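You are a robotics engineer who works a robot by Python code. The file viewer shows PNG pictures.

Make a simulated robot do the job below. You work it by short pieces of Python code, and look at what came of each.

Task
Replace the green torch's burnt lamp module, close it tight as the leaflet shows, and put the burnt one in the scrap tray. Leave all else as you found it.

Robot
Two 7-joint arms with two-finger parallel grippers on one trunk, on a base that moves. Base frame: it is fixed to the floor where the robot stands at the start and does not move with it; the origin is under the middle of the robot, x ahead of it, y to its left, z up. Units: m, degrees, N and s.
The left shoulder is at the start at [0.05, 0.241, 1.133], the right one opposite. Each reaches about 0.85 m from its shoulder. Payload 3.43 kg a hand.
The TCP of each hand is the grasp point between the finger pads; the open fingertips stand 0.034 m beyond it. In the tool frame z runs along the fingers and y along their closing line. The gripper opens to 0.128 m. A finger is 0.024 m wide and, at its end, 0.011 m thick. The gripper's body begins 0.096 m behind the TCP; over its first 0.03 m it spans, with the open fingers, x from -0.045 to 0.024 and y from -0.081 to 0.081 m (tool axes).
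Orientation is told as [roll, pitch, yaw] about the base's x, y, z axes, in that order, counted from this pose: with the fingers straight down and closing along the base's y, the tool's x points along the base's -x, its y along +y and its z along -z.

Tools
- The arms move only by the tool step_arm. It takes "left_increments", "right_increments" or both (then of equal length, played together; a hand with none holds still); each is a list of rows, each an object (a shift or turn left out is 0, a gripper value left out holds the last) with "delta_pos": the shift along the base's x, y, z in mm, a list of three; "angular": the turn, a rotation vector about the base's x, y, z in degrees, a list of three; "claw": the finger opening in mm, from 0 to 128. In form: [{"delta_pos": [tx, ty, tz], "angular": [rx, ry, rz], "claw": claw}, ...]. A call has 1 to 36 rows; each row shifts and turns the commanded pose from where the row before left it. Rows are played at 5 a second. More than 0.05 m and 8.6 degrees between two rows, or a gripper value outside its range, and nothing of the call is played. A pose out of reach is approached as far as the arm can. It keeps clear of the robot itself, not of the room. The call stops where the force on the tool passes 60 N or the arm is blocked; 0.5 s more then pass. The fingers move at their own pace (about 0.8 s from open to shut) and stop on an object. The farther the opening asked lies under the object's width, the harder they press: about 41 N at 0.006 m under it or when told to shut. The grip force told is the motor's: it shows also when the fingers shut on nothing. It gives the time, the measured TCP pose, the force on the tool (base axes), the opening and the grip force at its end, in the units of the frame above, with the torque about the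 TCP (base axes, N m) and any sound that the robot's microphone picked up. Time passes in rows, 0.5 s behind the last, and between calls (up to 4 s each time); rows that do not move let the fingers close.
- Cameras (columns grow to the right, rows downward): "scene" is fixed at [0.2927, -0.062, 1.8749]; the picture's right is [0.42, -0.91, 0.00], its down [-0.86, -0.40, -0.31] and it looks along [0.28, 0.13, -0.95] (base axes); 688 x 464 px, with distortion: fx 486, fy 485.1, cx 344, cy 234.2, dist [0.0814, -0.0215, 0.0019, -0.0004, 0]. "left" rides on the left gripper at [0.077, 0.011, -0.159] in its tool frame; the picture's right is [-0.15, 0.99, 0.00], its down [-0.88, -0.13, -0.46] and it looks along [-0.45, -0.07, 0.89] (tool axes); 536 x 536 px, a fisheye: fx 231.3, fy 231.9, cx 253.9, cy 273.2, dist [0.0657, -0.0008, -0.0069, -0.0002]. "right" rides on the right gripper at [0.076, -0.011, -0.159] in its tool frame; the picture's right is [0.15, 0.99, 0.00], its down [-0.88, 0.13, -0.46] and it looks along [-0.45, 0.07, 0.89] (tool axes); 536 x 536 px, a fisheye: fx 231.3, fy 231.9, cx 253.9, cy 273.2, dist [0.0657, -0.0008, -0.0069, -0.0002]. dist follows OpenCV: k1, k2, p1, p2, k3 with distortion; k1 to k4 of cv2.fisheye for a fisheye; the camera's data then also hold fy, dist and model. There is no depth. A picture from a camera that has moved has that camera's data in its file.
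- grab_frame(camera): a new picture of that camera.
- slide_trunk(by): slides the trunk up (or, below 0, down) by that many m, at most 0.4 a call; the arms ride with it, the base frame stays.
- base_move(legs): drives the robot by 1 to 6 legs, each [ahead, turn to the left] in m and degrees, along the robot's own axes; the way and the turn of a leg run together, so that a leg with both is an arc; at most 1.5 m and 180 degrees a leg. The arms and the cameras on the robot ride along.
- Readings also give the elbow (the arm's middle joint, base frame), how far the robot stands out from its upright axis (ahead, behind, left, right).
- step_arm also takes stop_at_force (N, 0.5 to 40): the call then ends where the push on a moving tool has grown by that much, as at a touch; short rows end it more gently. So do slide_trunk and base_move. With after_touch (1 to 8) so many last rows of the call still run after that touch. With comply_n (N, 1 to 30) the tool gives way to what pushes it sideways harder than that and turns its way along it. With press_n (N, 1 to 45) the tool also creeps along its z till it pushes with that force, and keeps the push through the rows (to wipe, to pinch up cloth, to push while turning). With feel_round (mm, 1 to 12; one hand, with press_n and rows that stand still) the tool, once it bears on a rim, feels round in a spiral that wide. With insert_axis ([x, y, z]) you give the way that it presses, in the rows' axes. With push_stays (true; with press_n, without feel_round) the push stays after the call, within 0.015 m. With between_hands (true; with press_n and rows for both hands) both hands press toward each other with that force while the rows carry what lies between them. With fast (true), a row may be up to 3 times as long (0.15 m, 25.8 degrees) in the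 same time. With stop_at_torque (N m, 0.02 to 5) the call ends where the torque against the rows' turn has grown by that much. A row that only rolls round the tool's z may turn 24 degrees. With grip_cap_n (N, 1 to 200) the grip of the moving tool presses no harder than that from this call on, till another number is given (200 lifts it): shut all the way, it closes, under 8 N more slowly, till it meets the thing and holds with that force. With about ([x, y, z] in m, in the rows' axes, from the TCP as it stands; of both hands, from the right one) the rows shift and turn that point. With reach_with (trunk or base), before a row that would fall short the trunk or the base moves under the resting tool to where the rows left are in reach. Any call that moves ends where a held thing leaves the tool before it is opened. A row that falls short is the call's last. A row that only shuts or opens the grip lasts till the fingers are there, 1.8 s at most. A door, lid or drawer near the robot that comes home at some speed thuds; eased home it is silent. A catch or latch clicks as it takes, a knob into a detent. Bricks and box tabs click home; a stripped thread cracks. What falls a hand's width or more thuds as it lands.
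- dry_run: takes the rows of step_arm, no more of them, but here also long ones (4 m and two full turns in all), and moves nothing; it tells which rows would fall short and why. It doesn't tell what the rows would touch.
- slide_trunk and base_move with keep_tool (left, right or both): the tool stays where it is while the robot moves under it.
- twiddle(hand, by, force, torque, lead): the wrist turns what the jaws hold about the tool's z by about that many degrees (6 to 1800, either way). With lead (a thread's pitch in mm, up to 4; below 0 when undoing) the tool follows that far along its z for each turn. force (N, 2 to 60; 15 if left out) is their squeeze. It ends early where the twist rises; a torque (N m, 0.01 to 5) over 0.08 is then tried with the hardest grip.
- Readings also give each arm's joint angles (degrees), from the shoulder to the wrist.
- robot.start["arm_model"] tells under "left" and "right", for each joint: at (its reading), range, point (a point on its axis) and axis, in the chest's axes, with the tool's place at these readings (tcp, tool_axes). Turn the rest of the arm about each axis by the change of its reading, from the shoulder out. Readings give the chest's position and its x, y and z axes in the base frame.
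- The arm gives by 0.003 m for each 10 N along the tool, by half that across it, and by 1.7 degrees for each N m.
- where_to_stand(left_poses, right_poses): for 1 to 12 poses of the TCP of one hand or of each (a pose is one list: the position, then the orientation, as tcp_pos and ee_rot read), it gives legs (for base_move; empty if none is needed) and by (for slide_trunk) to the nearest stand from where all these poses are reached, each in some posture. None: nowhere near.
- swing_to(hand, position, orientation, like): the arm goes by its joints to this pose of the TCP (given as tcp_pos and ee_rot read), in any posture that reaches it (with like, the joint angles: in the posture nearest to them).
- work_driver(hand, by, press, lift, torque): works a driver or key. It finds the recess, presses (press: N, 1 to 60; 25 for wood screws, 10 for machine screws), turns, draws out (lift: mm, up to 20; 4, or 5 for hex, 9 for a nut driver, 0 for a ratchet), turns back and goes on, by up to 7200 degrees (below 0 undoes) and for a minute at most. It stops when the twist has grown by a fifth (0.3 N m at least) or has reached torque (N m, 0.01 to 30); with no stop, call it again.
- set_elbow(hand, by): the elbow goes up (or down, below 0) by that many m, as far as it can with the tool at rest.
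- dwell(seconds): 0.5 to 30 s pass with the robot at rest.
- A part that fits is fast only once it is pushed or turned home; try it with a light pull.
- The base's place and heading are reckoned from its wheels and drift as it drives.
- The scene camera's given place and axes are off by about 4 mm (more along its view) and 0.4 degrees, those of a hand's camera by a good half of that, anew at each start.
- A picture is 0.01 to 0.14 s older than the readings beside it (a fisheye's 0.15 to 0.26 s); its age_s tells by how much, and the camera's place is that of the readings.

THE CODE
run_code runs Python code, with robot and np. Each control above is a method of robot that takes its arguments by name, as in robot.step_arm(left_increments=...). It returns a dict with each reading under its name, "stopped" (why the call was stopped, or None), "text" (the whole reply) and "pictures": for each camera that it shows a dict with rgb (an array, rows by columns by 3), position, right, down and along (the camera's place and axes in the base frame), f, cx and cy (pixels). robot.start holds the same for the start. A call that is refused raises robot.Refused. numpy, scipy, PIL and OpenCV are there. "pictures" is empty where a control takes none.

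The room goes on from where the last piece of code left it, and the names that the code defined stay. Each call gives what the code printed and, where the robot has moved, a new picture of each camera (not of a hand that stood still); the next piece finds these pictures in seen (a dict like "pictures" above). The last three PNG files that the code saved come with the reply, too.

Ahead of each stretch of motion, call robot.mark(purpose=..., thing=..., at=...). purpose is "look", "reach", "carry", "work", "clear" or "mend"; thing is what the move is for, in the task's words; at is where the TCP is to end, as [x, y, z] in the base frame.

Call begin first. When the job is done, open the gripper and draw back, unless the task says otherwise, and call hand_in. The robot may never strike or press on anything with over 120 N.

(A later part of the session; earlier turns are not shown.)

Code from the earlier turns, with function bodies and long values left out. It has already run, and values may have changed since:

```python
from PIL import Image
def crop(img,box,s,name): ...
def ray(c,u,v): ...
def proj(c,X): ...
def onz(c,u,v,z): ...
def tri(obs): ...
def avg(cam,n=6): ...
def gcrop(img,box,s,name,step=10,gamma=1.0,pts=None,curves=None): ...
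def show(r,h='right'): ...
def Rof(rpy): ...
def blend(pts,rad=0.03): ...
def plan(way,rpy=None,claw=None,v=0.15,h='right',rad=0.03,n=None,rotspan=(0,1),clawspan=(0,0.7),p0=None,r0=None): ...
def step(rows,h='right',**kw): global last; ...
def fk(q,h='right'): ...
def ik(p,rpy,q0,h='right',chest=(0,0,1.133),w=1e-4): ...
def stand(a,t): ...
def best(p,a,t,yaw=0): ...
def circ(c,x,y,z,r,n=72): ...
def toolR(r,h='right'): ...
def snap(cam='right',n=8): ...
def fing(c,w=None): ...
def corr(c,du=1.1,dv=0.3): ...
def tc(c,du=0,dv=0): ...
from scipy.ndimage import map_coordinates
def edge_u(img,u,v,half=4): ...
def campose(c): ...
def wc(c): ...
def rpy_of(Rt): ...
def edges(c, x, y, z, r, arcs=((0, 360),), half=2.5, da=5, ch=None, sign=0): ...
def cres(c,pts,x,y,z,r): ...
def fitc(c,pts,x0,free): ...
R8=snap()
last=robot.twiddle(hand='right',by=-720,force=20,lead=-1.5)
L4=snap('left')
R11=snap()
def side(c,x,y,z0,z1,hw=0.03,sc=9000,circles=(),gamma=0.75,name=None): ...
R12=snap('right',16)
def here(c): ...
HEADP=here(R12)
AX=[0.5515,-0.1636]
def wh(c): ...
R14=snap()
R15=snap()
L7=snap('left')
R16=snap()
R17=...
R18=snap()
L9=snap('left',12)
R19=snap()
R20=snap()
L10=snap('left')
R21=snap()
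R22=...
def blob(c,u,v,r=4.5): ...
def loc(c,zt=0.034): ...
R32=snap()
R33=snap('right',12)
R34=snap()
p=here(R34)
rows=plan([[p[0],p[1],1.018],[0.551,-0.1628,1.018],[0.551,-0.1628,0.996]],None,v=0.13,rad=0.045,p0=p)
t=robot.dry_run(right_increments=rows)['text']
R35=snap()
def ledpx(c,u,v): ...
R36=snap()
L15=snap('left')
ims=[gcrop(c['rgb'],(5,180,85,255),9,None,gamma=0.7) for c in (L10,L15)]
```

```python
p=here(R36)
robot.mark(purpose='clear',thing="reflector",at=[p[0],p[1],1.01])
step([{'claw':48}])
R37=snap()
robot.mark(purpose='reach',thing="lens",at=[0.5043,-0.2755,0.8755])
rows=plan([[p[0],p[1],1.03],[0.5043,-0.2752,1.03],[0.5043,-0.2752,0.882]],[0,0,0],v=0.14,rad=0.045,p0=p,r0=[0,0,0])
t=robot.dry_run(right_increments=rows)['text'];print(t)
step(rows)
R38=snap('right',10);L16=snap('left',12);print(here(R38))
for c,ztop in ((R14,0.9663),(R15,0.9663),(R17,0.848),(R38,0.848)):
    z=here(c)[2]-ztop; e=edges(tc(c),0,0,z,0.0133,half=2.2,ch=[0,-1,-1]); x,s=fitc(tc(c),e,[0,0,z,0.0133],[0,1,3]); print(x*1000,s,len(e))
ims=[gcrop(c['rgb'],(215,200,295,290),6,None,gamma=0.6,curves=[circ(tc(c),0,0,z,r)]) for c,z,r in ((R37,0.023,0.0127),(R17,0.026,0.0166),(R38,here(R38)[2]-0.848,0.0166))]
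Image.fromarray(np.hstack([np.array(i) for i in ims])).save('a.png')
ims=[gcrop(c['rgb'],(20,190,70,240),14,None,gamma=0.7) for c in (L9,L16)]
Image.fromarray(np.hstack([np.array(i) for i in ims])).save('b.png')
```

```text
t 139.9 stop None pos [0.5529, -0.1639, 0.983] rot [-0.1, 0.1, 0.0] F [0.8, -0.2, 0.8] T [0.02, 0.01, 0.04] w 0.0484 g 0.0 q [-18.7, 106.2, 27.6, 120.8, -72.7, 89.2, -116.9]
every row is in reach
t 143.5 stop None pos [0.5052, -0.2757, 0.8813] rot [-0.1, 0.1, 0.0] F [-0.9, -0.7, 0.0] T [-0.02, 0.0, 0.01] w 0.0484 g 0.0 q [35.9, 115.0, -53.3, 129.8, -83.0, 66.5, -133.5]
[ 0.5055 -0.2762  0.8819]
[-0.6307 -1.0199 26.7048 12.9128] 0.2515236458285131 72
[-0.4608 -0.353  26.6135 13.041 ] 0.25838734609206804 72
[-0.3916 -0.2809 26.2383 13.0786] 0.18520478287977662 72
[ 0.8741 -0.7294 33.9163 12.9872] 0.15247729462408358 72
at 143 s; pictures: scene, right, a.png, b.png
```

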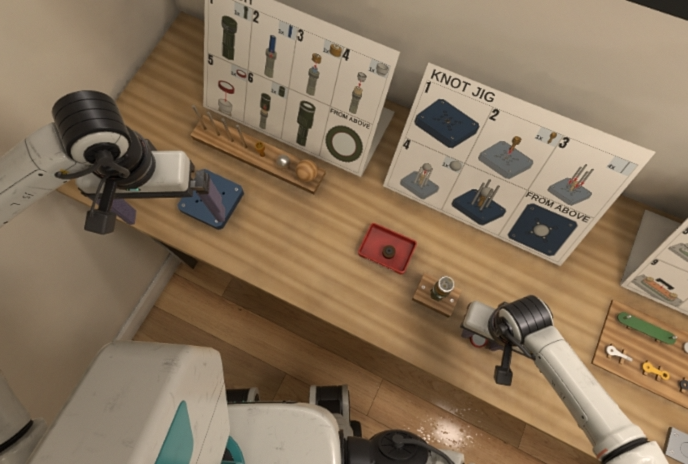

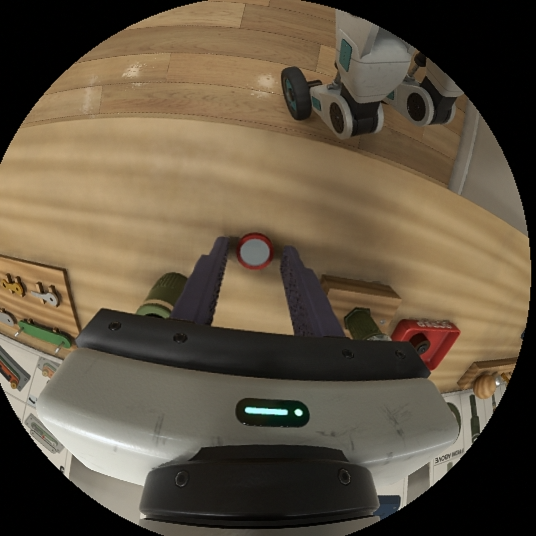

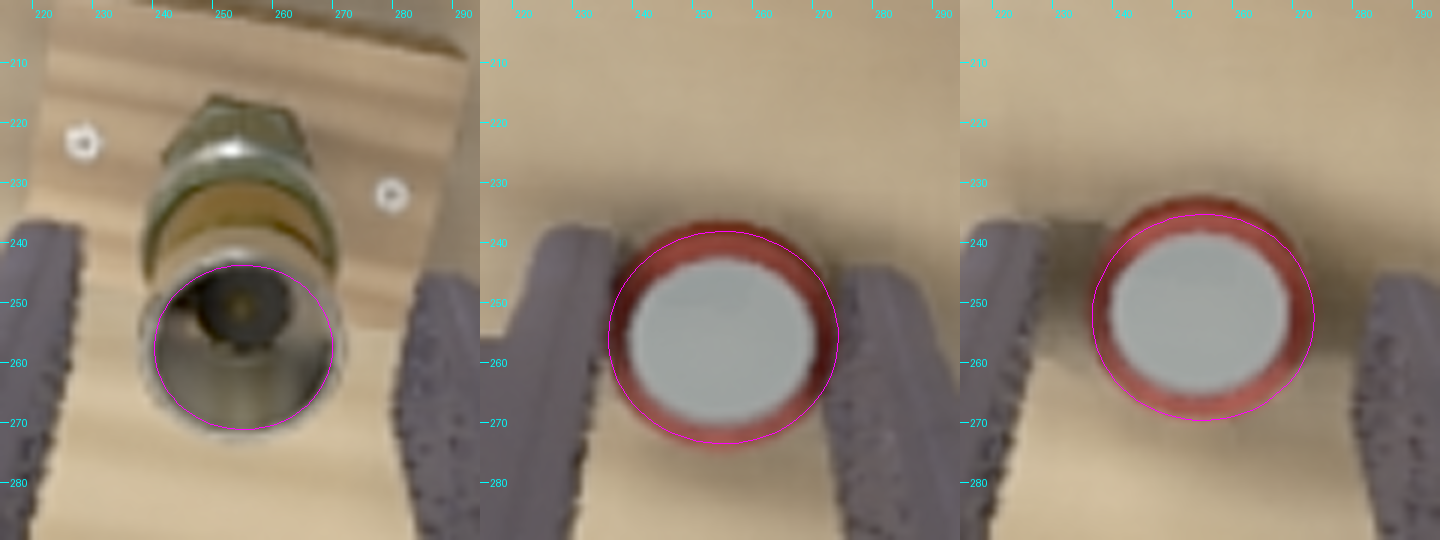

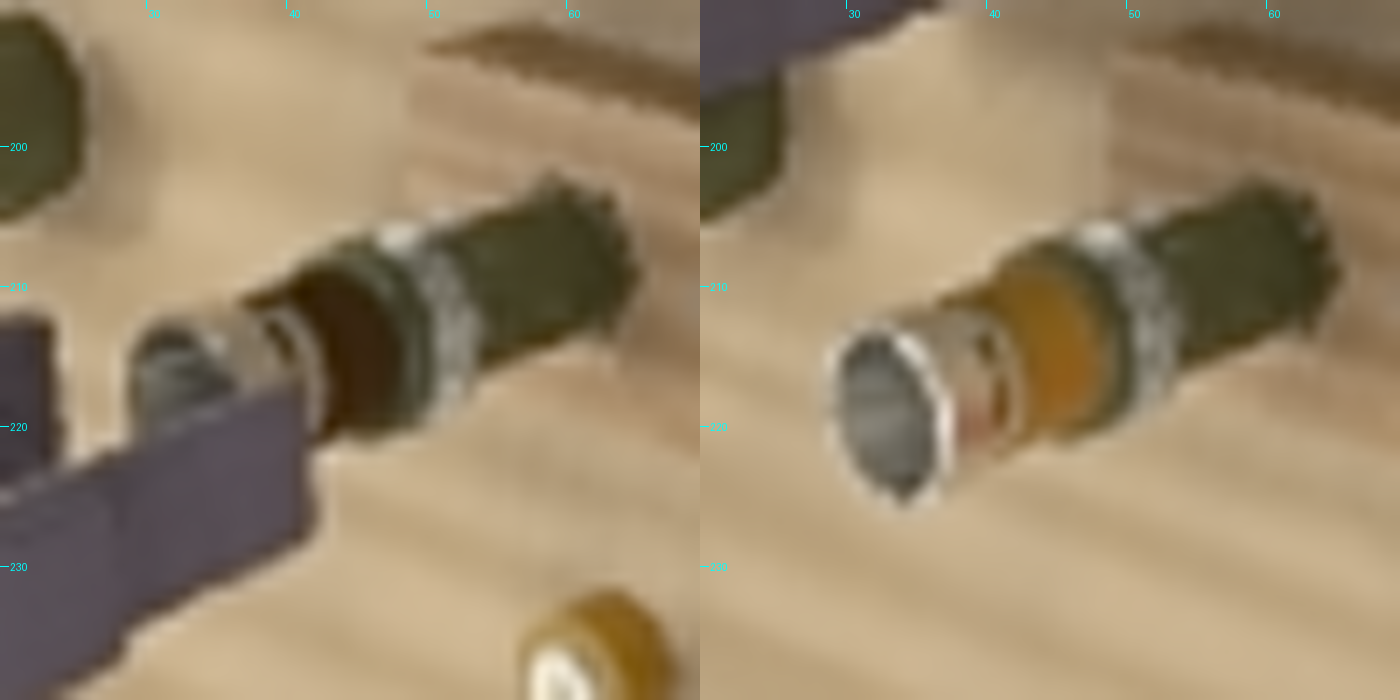

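```python
step([{'delta_pos':[-0.6,-0.3,-3.5]},{'delta_pos':[-0.3,-0.2,-2.7]}],stop_at_force=4)
step([{'claw':20}],grip_cap_n=14)
R39=snap();p=here(R39);print(p)
z=p[2]-0.848; e=edges(tc(R39),0,0,z,0.0133,half=2.2,ch=[0,-1,-1]); LO,s=fitc(tc(R39),e,[0,0,z,0.0133],[0,1,3]); print(LO*1000,s)
assert 0.031<last['right_gripper_width']<0.035
robot.mark(purpose='carry',thing="lens",at=[0.5515,-0.1635,0.994])
rows=plan([[p[0],p[1],1.028],[0.5518,-0.1637,1.028],[0.5518,-0.1637,1.007]],None,v=0.13,rad=0.045,p0=p)
t=robot.dry_run(right_increments=rows)['text'];print(t)
step(rows)
R40=snap();print(here(R40),loc(R40),'ref',loc(R37))
z=here(R37)[2]-0.9612; e=edges(tc(R37),0,0,z,0.0127,half=1.8,ch=[1,1,1]); x,s=fitc(tc(R37),e,[0,0,z,0.0125],[0,1,3]); print('reflector in R37',x*1000,s,len(e))
ims=[gcrop(c['rgb'],(215,200,295,290),6,None,gamma=0.6,curves=[circ(tc(c),0,0,0.027,0.0166),circ(tc(c),0,0,here(c)[2]-0.961,0.0147)]) for c in (R16,R39,R40)]
Image.fromarray(np.hstack([np.array(i) for i in ims])).save('a.png')
```

```text
t 144.2 stop None pos [0.5043, -0.2751, 0.8757] rot [-0.1, 0.1, 0.0] F [0.8, 0.1, 0.1] T [-0.01, -0.02, 0.0] w 0.0484 g 0.0 q [35.5, 114.9, -54.2, 130.0, -84.0, 65.4, -133.2]
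t 146.1 stop None pos [0.5042, -0.2751, 0.8756] rot [-0.1, 0.1, 0.0] F [-0.3, -0.1, -0.5] T [0.0, 0.0, 0.02] w 0.0336 g 11.9 q [35.5, 114.8, -54.2, 130.0, -84.0, 65.4, -133.2]
[ 0.5035 -0.2755  0.876 ]
[-1.02   -0.3322 27.9889 13.0522] 0.1668995234817775
every row is in reach
t 148.9 stop None pos [0.5521, -0.1631, 1.0075] rot [-0.2, 0.2, -0.1] F [0.0, -0.1, 0.5] T [0.01, 0.01, 0.01] w 0.0336 g 11.4 q [-6.9, 117.6, 13.4, 119.0, -63.2, 81.8, -122.0]
[ 0.5529 -0.1634  1.0077] [   2.36    0.87 1007.74   63.25  550.41 -164.4 ] ref [   0.76    0.88  983.58   63.85  550.97 -164.4 ]
reflector in R37 [ 0.0083 -0.2464 22.382  13.0209] 0.3676494442143234 69
at 149 s; pictures: scene, right, a.png
```

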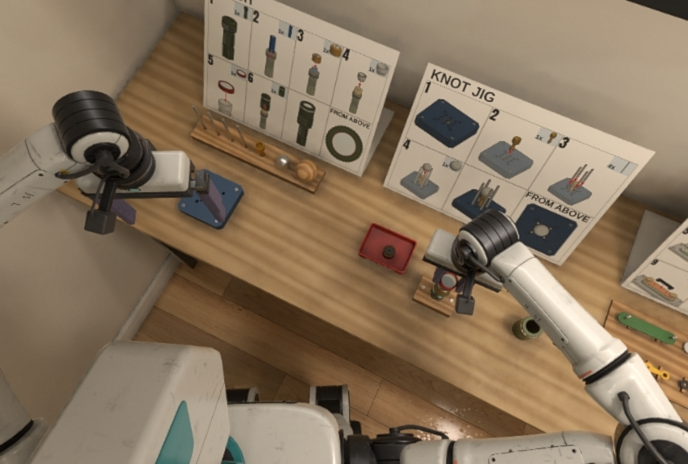

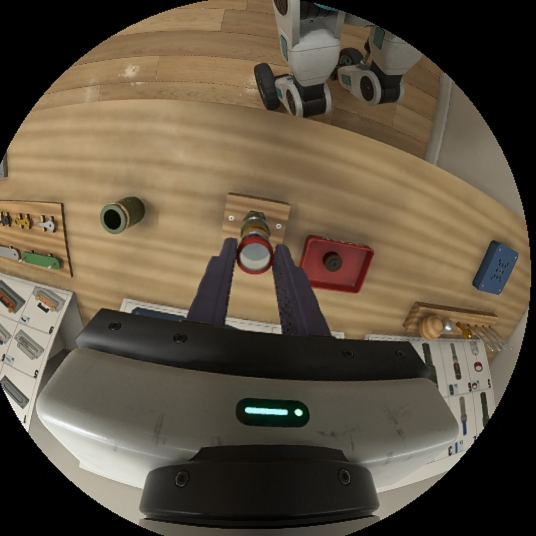

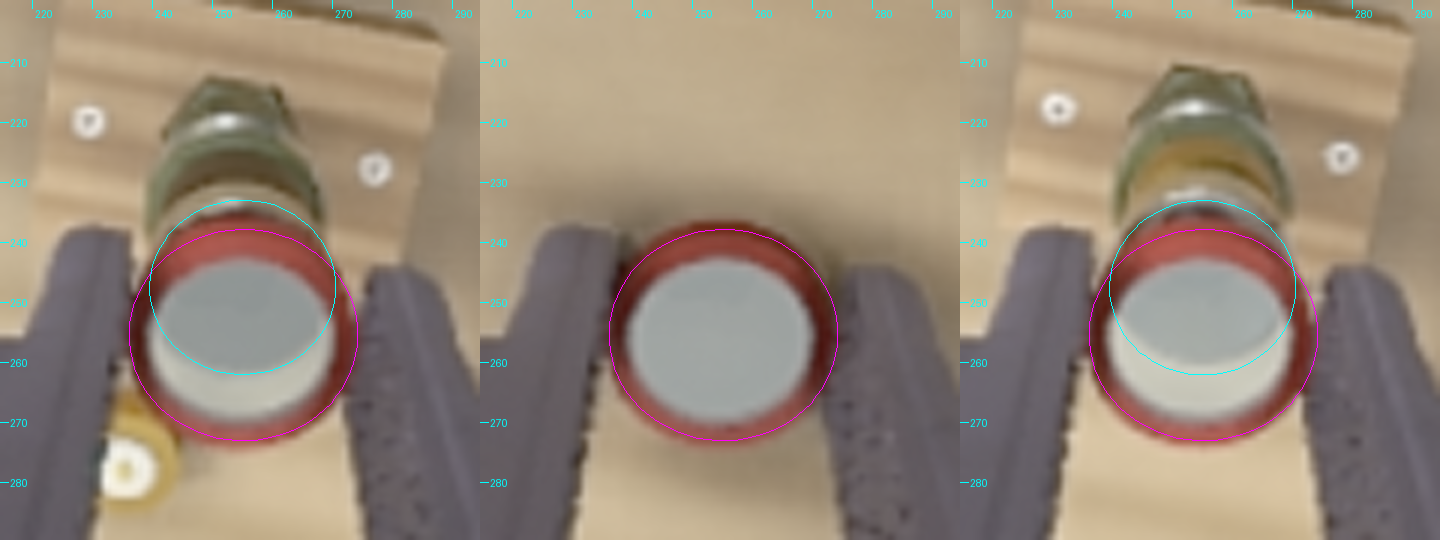

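```python
step([{'delta_pos':[-1.4,0,-2]},{'delta_pos':[-0.8,0,-2.5]}]+[{'delta_pos':[0,0,-2]}]*7,stop_at_force=4)
R41=snap();L17=snap('left');print(here(R41),loc(R41))
z=here(R39)[2]-0.848; e=edges(tc(R41),0,0,z,0.0133,half=2.2,ch=[0,-1,-1]); x,s=fitc(tc(R41),e,[0,0,z,0.0133],[0,1,3]); print(x*1000,s)
ims=[gcrop(c['rgb'],(215,200,295,290),8,None,gamma=0.6,curves=[circ(tc(c),0,0,0.027,0.0166)]) for c in (R15,R41)]
Image.fromarray(np.hstack([np.array(i) for i in ims])).save('a.png')
ims=[gcrop(c['rgb'],(5,180,85,255),9,None,gamma=0.7) for c in (L7,L17)]
Image.fromarray(np.hstack([np.array(i) for i in ims])).save('b.png')
```

```text
t 151.0 stop stopped in row 8 (right hand): the force on the tool changed by as much as was asked; the commanded pose now lies on the row's line, as far along as the tool got pos [0.5504, -0.1642, 0.9941] rot [-0.1, 0.1, 0.0] F [-0.2, -0.4, 0.5] T [0.01, 0.01, 0.02] w 0.0336 g 11.8 q [-7.1, 116.6, 12.2, 120.6, -65.0, 80.4, -121.0]
[ 0.5497 -0.1636  0.9949] [  -1.54    1.03  994.88   63.82  551.16 -164.72]
[-0.9145 -0.353  27.9889 12.9601] 0.20922151387380328
at 151 s; pictures: scene, right, a.png, b.png
```

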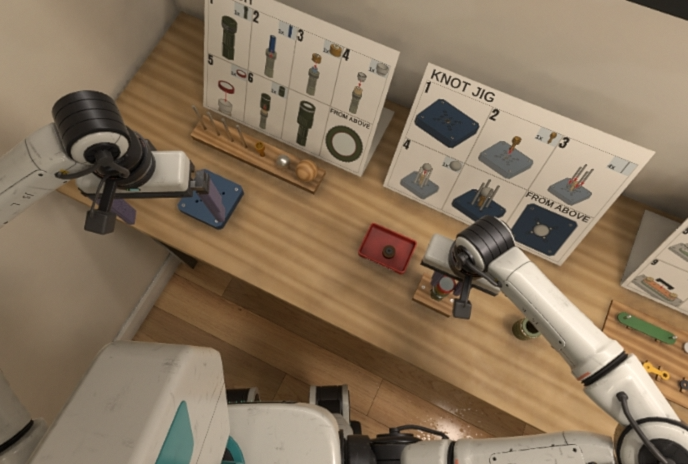

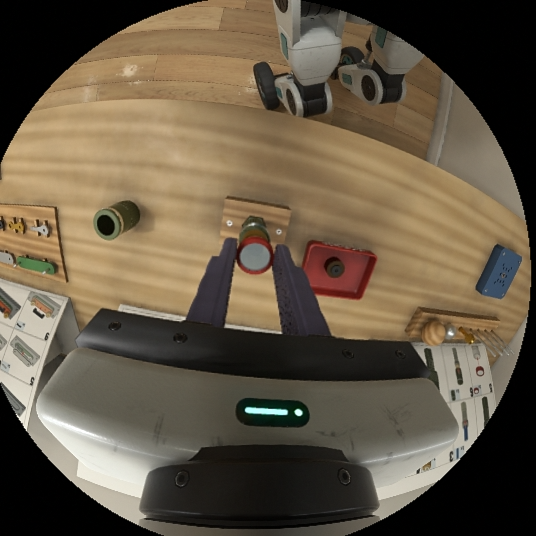

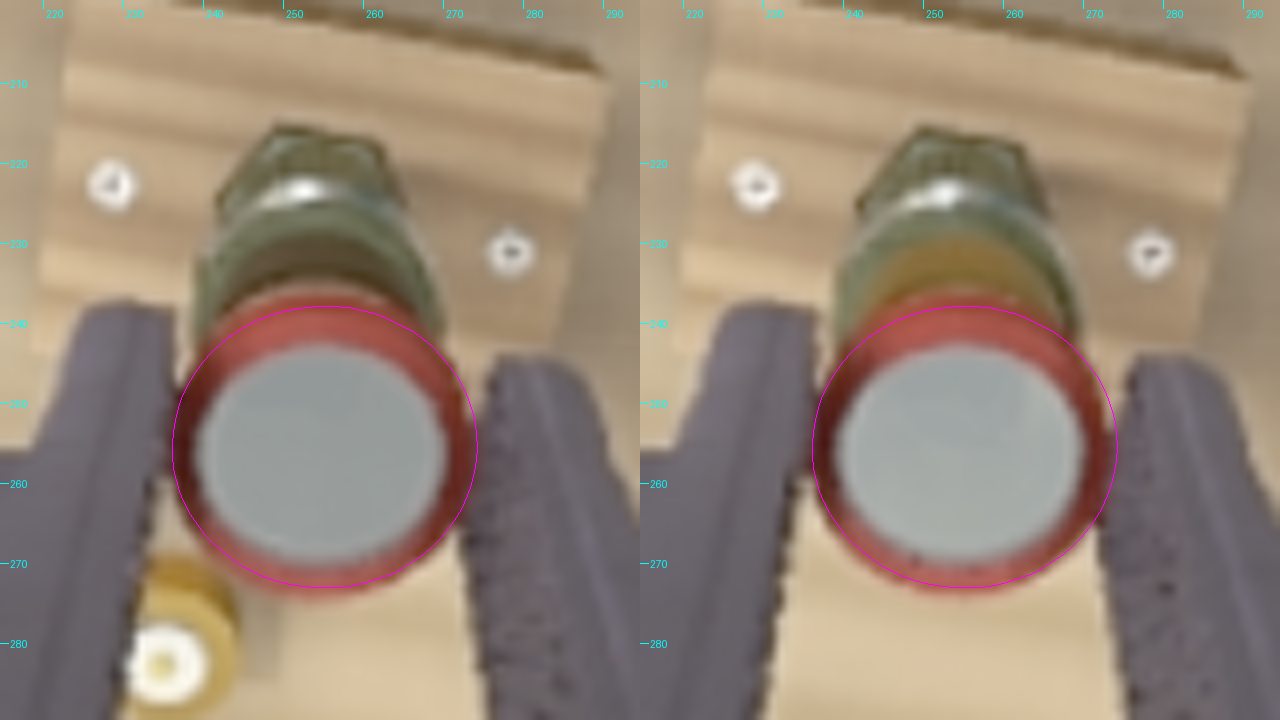

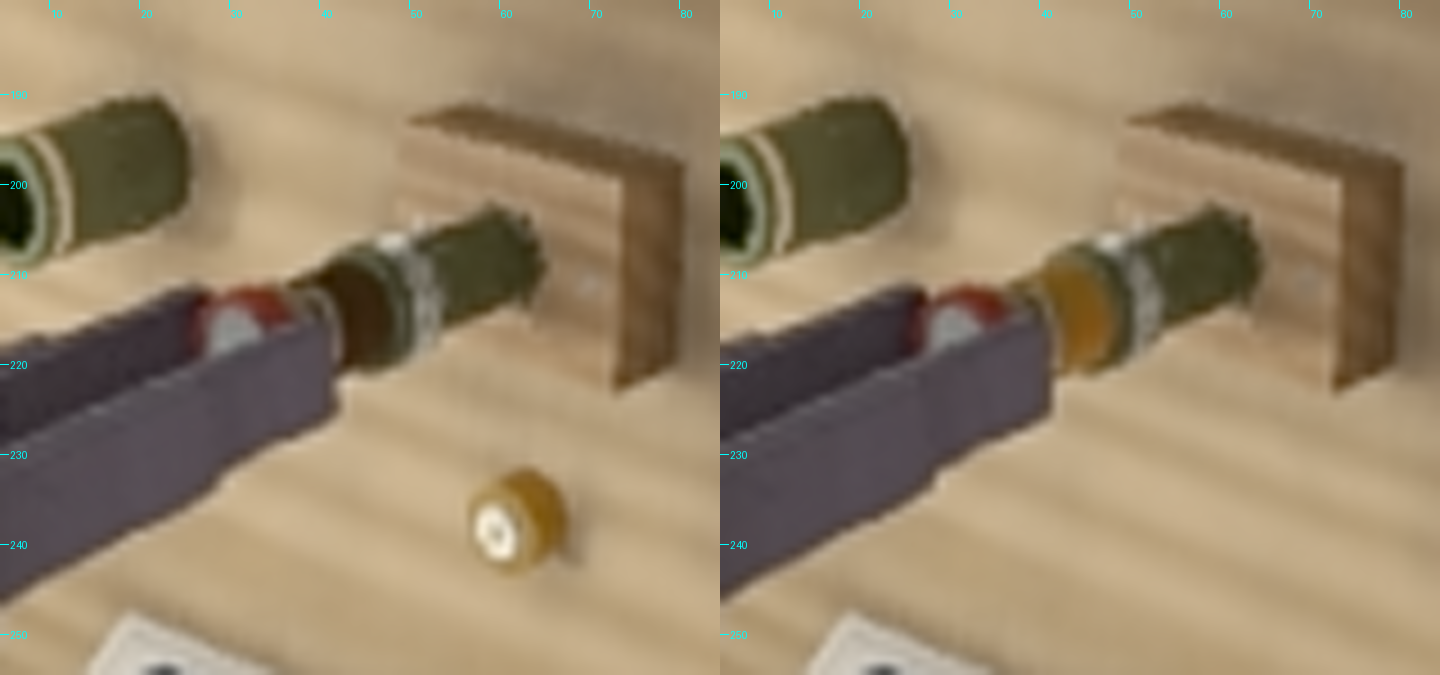

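```python
p=here(R41)
robot.mark(purpose='clear',thing="lens",at=[p[0],p[1],1.02])
step([{'claw':58}])
R42=snap()
robot.mark(purpose='reach',thing="green torch's head",at=[float(x) for x in HEADP])
rows=plan([[p[0],p[1],1.035],[HEADP[0],HEADP[1]+0.0005,1.035],[HEADP[0],HEADP[1]+0.0005,0.8953]],[0,0,0],v=0.15,rad=0.06,p0=p,r0=[0,0,0])
t=robot.dry_run(right_increments=rows)['text'];print(t)
step(rows)
R43=snap('right',14);print(here(R43))
ims=[gcrop(c['rgb'],(215,210,295,300),6,None,gamma=0.6,curves=[circ(tc(c),0,0,z,r)]) for c,z,r in ((R42,0.028,0.0166),(R12,-0.007,0.0199),(R43,here(R43)[2]-0.9023,0.0199))]
Image.fromarray(np.hstack([np.array(i) for i in ims])).save('a.png')
ims=[side(wh(c),*AX,0.885,0.985,gamma=0.7) for c in (R12,R43)]
Image.fromarray(np.hstack([np.array(i) for i in ims])).save('b.png')
for c in (R12,R43):
    z=here(c)[2]-0.9023; e=edges(tc(c),0.001,0,z,0.0199,((30,150),),half=3,ch=[1,0.5,0]); print(fitc(tc(c),e,[0,0,z,0.0199],[0,1]))
z=here(R42)[2]-0.9667; e=edges(tc(R42),0,0,z,0.0133,half=2.2,ch=[0,-1,-1]); x,s=fitc(tc(R42),e,[0,0,z,0.0133],[0,1,3]); print('lens',x*1000,s,loc(R42))
```

```text
t 151.8 stop None pos [0.5505, -0.1642, 0.9941] rot [-0.1, 0.1, 0.0] F [0.6, 0.4, -1.0] T [0.0, 0.04, -0.01] w 0.0583 g 0.1 q [-7.1, 116.6, 12.2, 120.7, -65.0, 80.3, -120.9]
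every row is in reach
t 154.9 stop None pos [0.5605, -0.3519, 0.8942] rot [-0.1, 0.1, 0.0] F [-0.2, 0.1, 0.0] T [0.0, -0.01, 0.01] w 0.0583 g 0.0 q [39.8, 113.7, -56.6, 111.6, -77.8, 70.7, -152.4]
[ 0.5608 -0.352   0.8943]
(array([ 0.001 , -0.0005, -0.007 ,  0.0199]), 0.07458221431479278)
(array([ 0.0025, -0.0006, -0.008 ,  0.0199]), 0.09504300632491058)
lens [-0.9048 -0.4596 28.1804 12.9176] 0.22093716814908745 [  -1.73    0.79  994.88   63.62  551.4  -164.48]
at 155 s; pictures: scene, right, a.png, b.png
```

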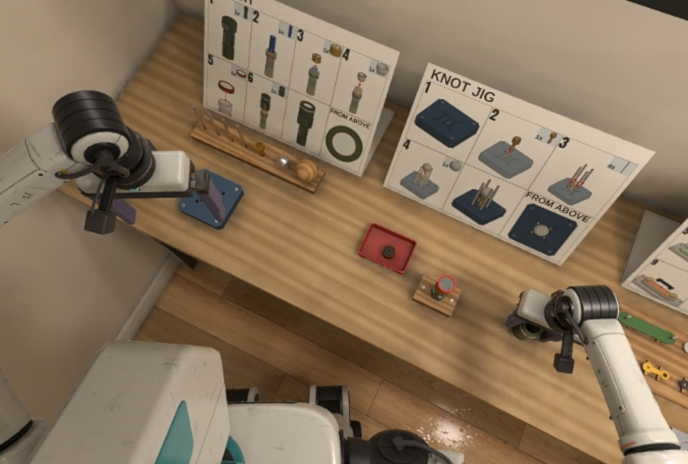

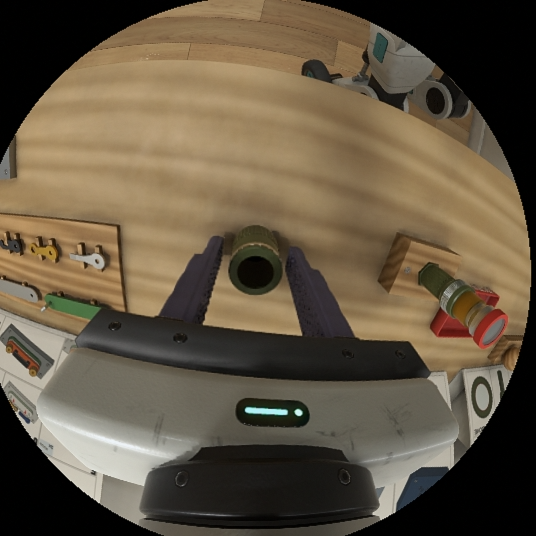

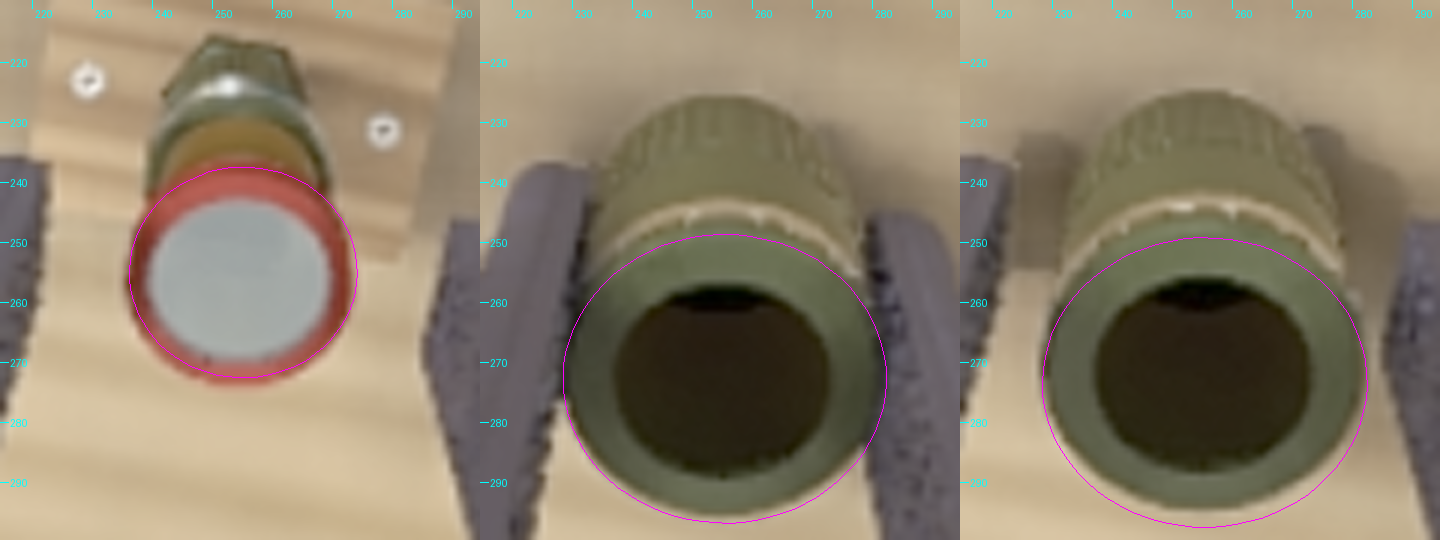

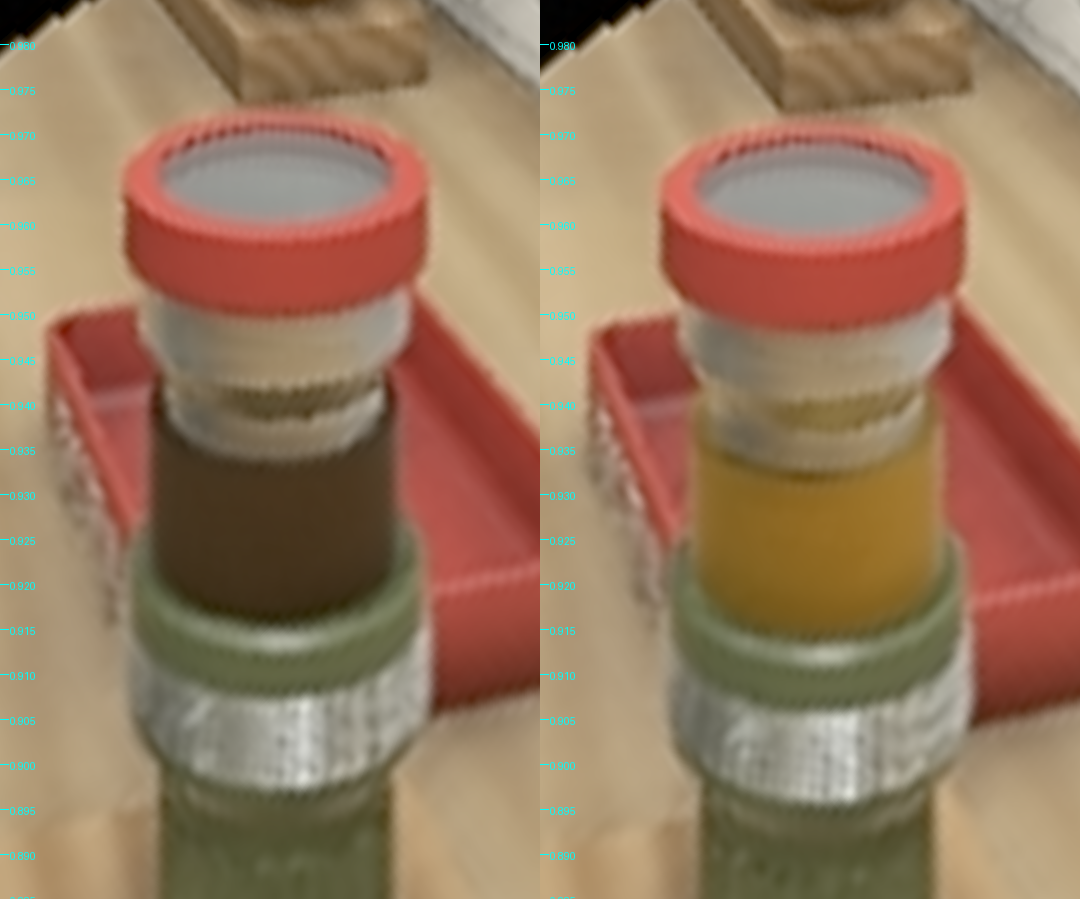

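```python
step([{'delta_pos':[-1.2,-0.2,0]},{'claw':28}],grip_cap_n=25)
R44=snap();p=here(R44);print(p)
def headoff(c,zb=0.0551):
    e=edges(tc(c),0.001,0,-0.007,0.0199,((35,145),),half=3,ch=[1,0.5,0]); a=fitc(tc(c),e,[0,0,zb-0.062,0.0199],[0,1])
    e2=edges(tc(c),0.001,0,zb,0.0203,((225,315),),half=3,ch=[1,0.5,0]); b=fitc(tc(c),e2,[0,0,zb,0.0203],[0,1])
    return a[0][:2]*1000,b[0][:2]*1000
print(headoff(R12),headoff(R44))
robot.mark(purpose='carry',thing="green torch's head",at=[0.551,-0.1635,0.97])
rows=plan([[p[0],p[1],1.06],[0.551,-0.1638,1.06],[0.551,-0.1638,1.036]],None,v=0.14,rad=0.06,p0=p)
t=robot.dry_run(right_increments=rows)['text'];print(t)
step(rows)
R45=snap();print(here(R45),loc(R45,0.055))
print('R11',loc(R11,0.055),'R8',loc(R8,0.055))
ims=[gcrop(c['rgb'],(215,195,295,295),8,None,gamma=0.6,curves=[circ(tc(c),0,0,0.055,0.0203),circ(tc(c),0,0,here(c)[2]-0.9585,0.0168)]) for c in (R11,R45)]
Image.fromarray(np.hstack([np.array(i) for i in ims])).save('a.png')
```

```text
t 156.1 stop None pos [0.5602, -0.3527, 0.8944] rot [-0.1, 0.1, 0.0] F [0.1, 0.0, 2.6] T [0.08, 0.01, -0.01] w 0.0402 g 22.3 q [39.9, 114.0, -56.8, 111.8, -77.6, 70.6, -152.6]
[ 0.56   -0.3521  0.8949]
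(array([ 0.9738, -0.4419]), array([-0.5038, -0.2757])) (array([ 0.766 , -0.4623]), array([-1.015 , -0.2719]))
every row is in reach
t 159.2 stop None pos [0.5506, -0.1597, 1.0361] rot [-0.1, 0.1, -0.1] F [-0.4, -0.2, -1.0] T [0.0, 0.04, 0.03] w 0.0402 g 22.5 q [-4.4, 120.4, 14.7, 117.2, -58.7, 84.3, -123.2]
[ 0.5505 -0.1604  1.0369] [  -1.64    4.07 1036.94   63.09  552.06 -164.54]
R11 [  -0.2     0.78 1040.55   63.95  552.01 -163.58] R8 [   0.15    0.46  970.81   63.78  551.09 -165.08]
at 159 s; pictures: scene, right, a.png
```

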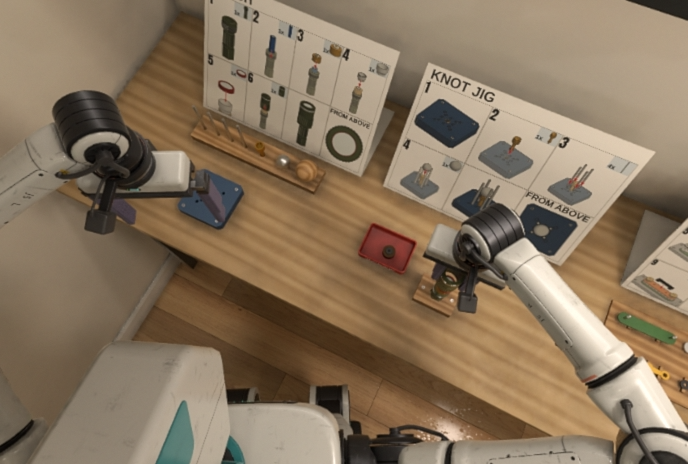

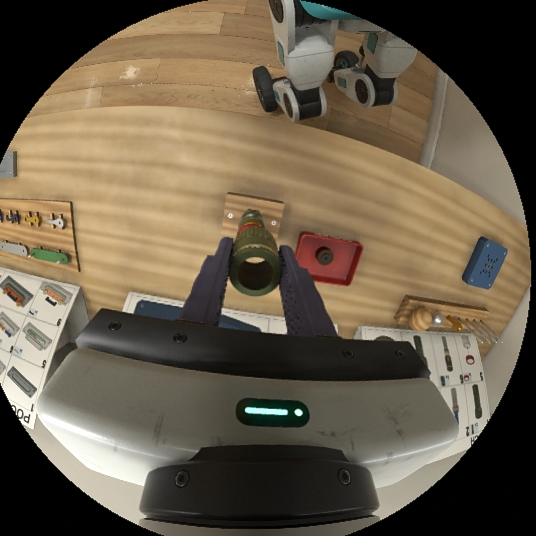

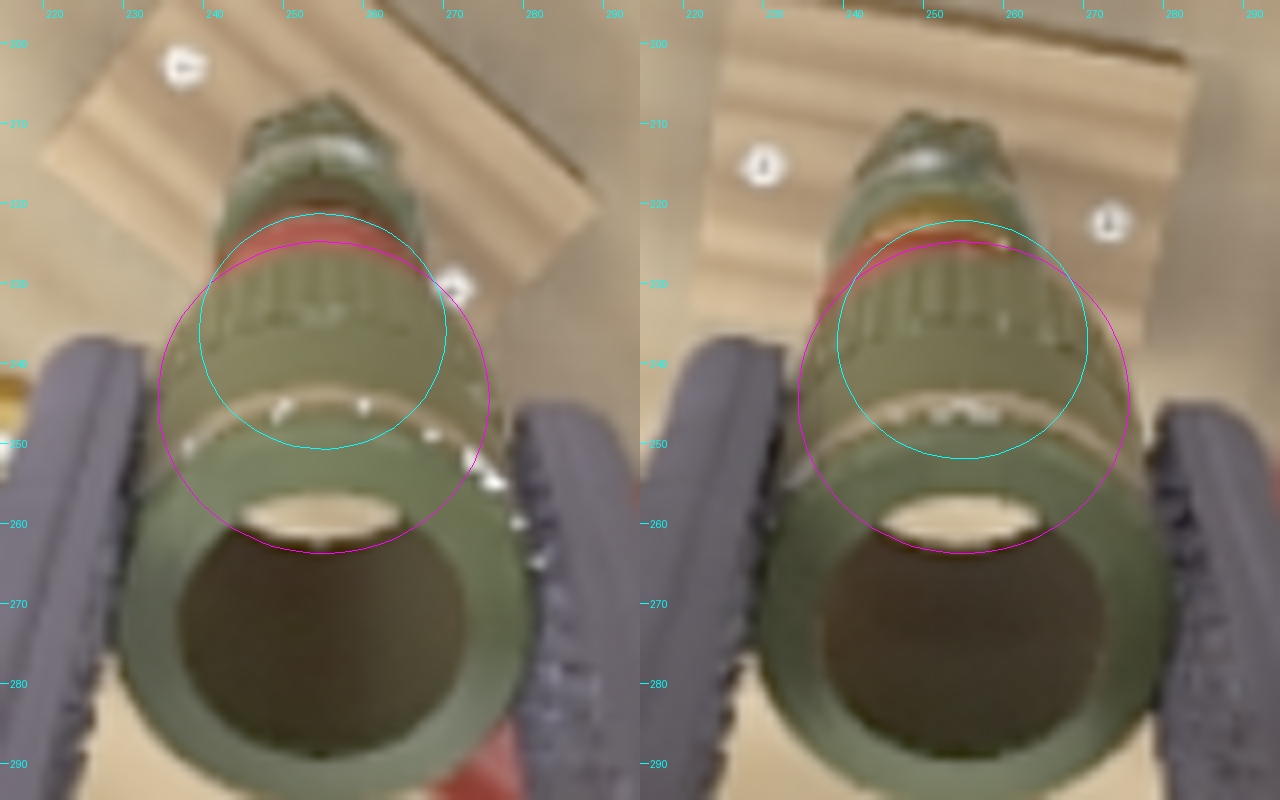

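```python
step([{'delta_pos':[0.5,-1.9,-4]},{'delta_pos':[0.3,-1.1,-5]}])
R46=snap();print(here(R46),loc(R46,0.055))
ims=[gcrop(c['rgb'],(215,195,295,295),8,None,gamma=0.6,curves=[circ(tc(c),0,0,0.055,0.0203),circ(tc(c),0,0,here(c)[2]-0.9585,0.0168)]) for c in (R45,R46)]
Image.fromarray(np.hstack([np.array(i) for i in ims])).save('a.png')
```

```text
t 159.9 stop None pos [0.5511, -0.1645, 1.0269] rot [-0.1, 0.1, 0.0] F [0.2, 0.6, -0.4] T [-0.03, 0.02, -0.01] w 0.0402 g 22.1 q [-4.1, 119.3, 13.3, 117.9, -60.3, 83.7, -123.2]
[ 0.5507 -0.1641  1.0268] [   0.17    0.75 1026.81   62.97  550.41 -164.92]
at 160 s; pictures: scene, right, a.png
```

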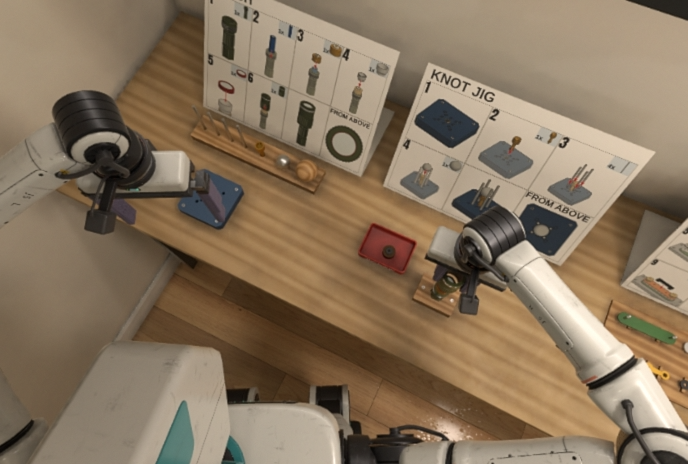

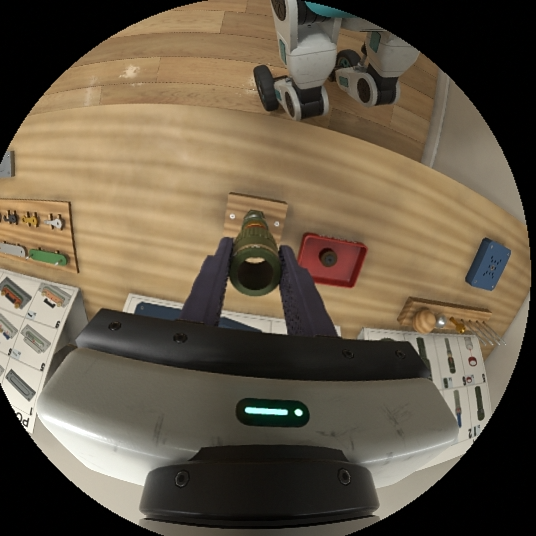

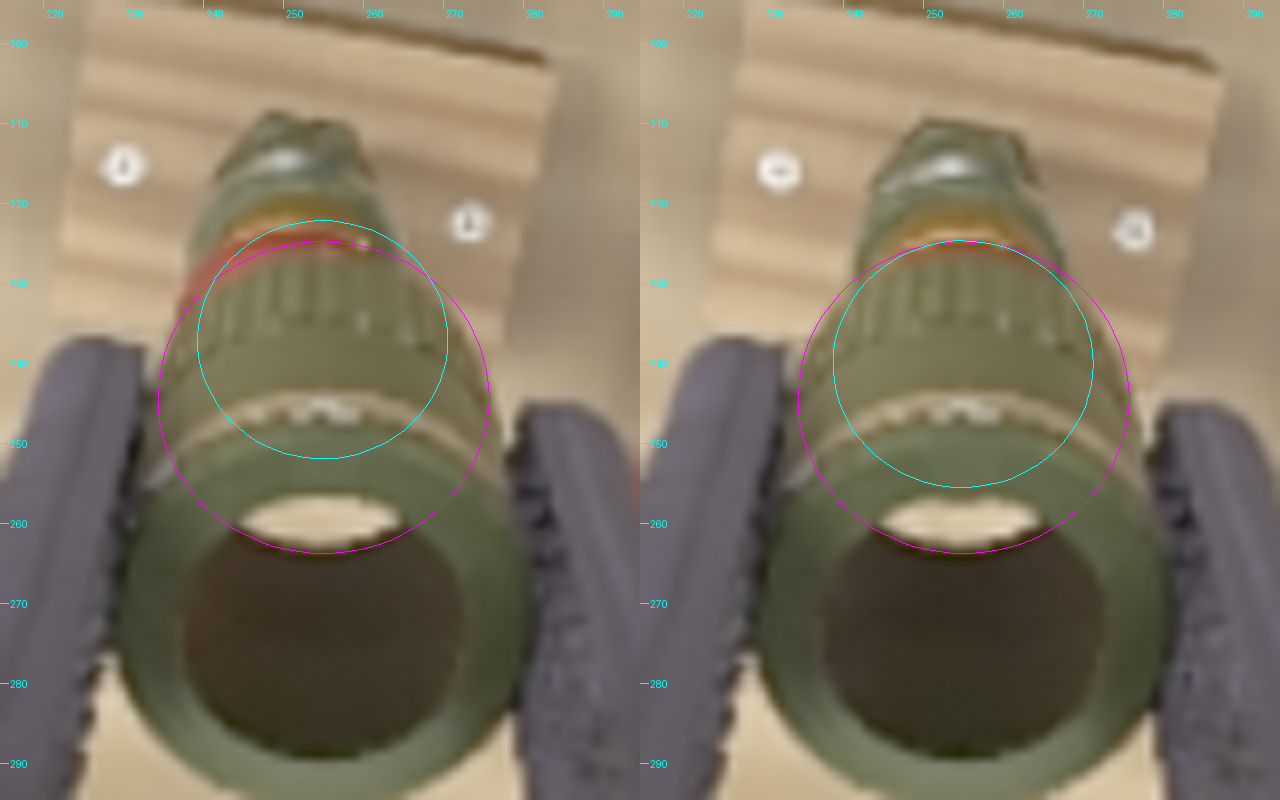

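```python
step([{'delta_pos':[-0.3,0,-3]}]+[{'delta_pos':[0,0,-d]} for d in [3,3,4]+[5]*7+[3,3]+[2]*6],stop_at_force=4)
R47=snap();L18=snap('left');print(here(R47),loc(R47,0.055))
ims=[gcrop(c['rgb'],(210,200,300,310),7,None,gamma=0.6,curves=[circ(tc(c),0,0,-0.007,0.0199)]) for c in (R8,R47)]
Image.fromarray(np.hstack([np.array(i) for i in ims])).save('a.png')
ims=[gcrop(c['rgb'],(5,180,85,255),9,None,gamma=0.7) for c in (L4,L18)]
Image.fromarray(np.hstack([np.array(i) for i in ims])).save('b.png')
```

```text
t 161.2 stop stopped in row 4 (right hand): the force on the tool changed by as much as was asked; the commanded pose now lies on the row's line, as far along as the tool got pos [0.5519, -0.1646, 1.0214] rot [-0.1, 0.1, 0.0] F [-0.3, 0.6, 0.9] T [0.03, 0.03, -0.02] w 0.0402 g 22.1 q [-4.5, 118.8, 12.9, 118.3, -61.0, 83.1, -123.0]
[ 0.5513 -0.1646  1.0215] [   0.05   -0.25 1021.47   63.85  551.17 -164.51]
at 161 s; pictures: scene, right, a.png, b.png
```

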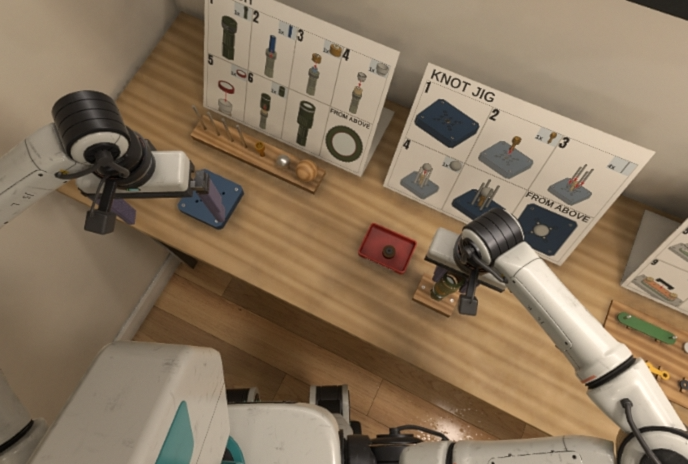

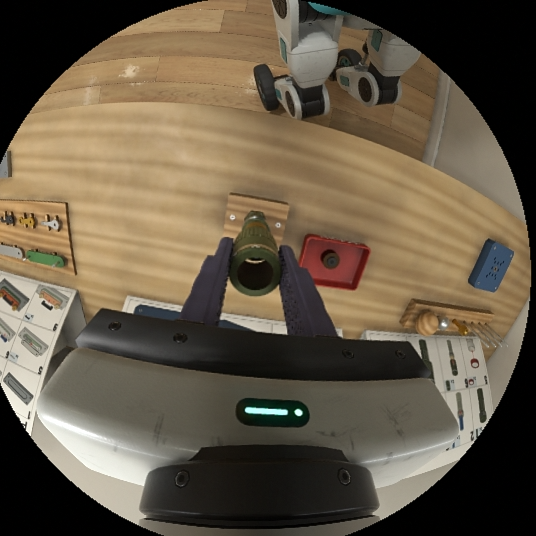

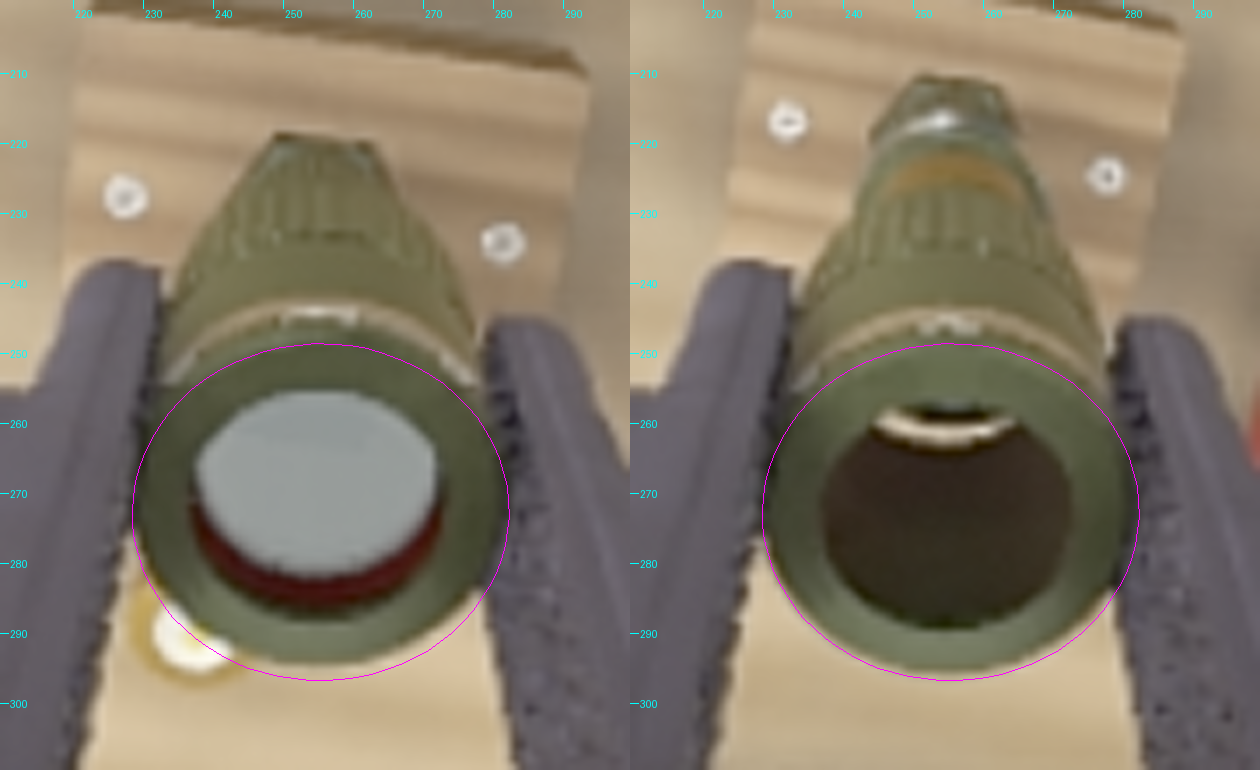

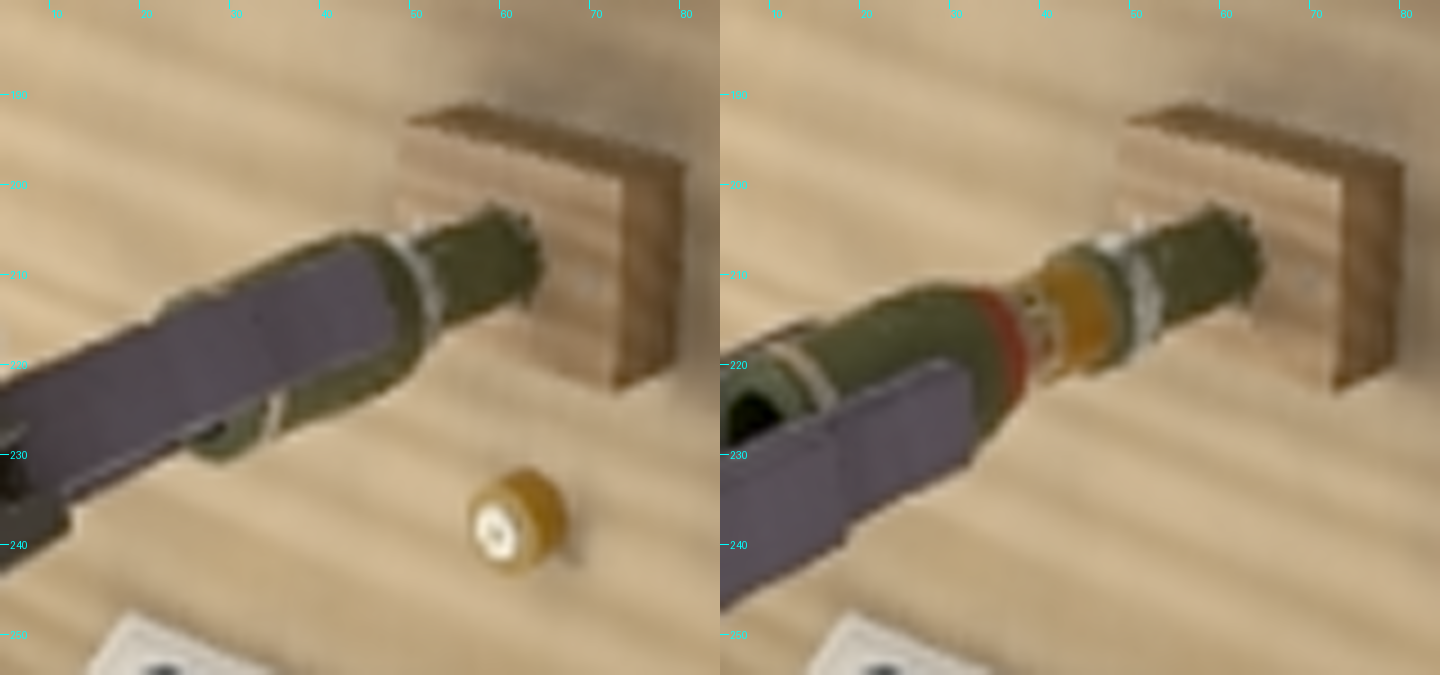

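```python
R47=snap('right',20)
t_=tc(R47)
ims=[gcrop(c['rgb'],(236,250,274,272),24,None,gamma=0.6,step=2,curves=[circ(tc(c),0,-0.0003,0.055,0.018),circ(tc(c),0,-0.0003,0.055,0.0168),circ(tc(c),0,-0.0003,0.055,0.013)]) for c in (R46,R47)]
Image.fromarray(np.vstack([np.array(i) for i in ims])).save('a.png')
for u in range(246,265,2):
    vs=np.arange(256,266,0.1); o=[]
    for c in (R46,R47):
        g=map_coordinates(c['rgb'][:,:,0],[vs,np.full_like(vs,u)],order=3); d=np.gradient(g)
        o+= [vs[np.argmax(d)],vs[np.argmin(d)]]
    print(u,np.round(o,1),np.round(onz(t_,u,o[2],0.055)[:2]*1000,1),np.round(onz(t_,u,o[3],0.055)[:2]*1000,1))
gcrop(R47['rgb'],(230,205,280,245),20,'b.png',gamma=0.7,step=5,curves=[circ(t_,0,-0.0003,1.0215-0.9235,0.0137),circ(t_,0,-0.0003,1.0215-0.908,0.0172),circ(t_,0,-0.0003,0.055,0.0203)])
```

```text
246 [259.1 260.7 259.1 260.7] [-16.3  -6.7] [-18.1  -6.5]
248 [257.9 261.5 259.3 261.5] [-16.2  -4.7] [-18.6  -4.4]
250 [257.  261.7 260.  261.7] [-16.7  -2.6] [-18.6  -2.4]
252 [256.9 261.9 260.3 261.8] [-16.7  -0.6] [-18.4  -0.3]
254 [257.7 262.6 260.4 262.6] [-16.6   1.4] [-19.    1.8]
256 [257.7 262.4 260.4 262.5] [-16.3   3.4] [-18.6   3.8]
258 [256.8 261.7 260.3 261.8] [-15.9   5.4] [-17.5   5.7]
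260 [257.7 261.6 260.3 261.7] [-15.6   7.4] [-17.1   7.7]
262 [257.9 260.6 259.4 261.4] [-14.3   9.3] [-16.5   9.6]
264 [258.7 260.5 259.2 260.6] [-13.8  11.2] [-15.3  11.5]
at 161 s; pictures: a.png, b.png
```

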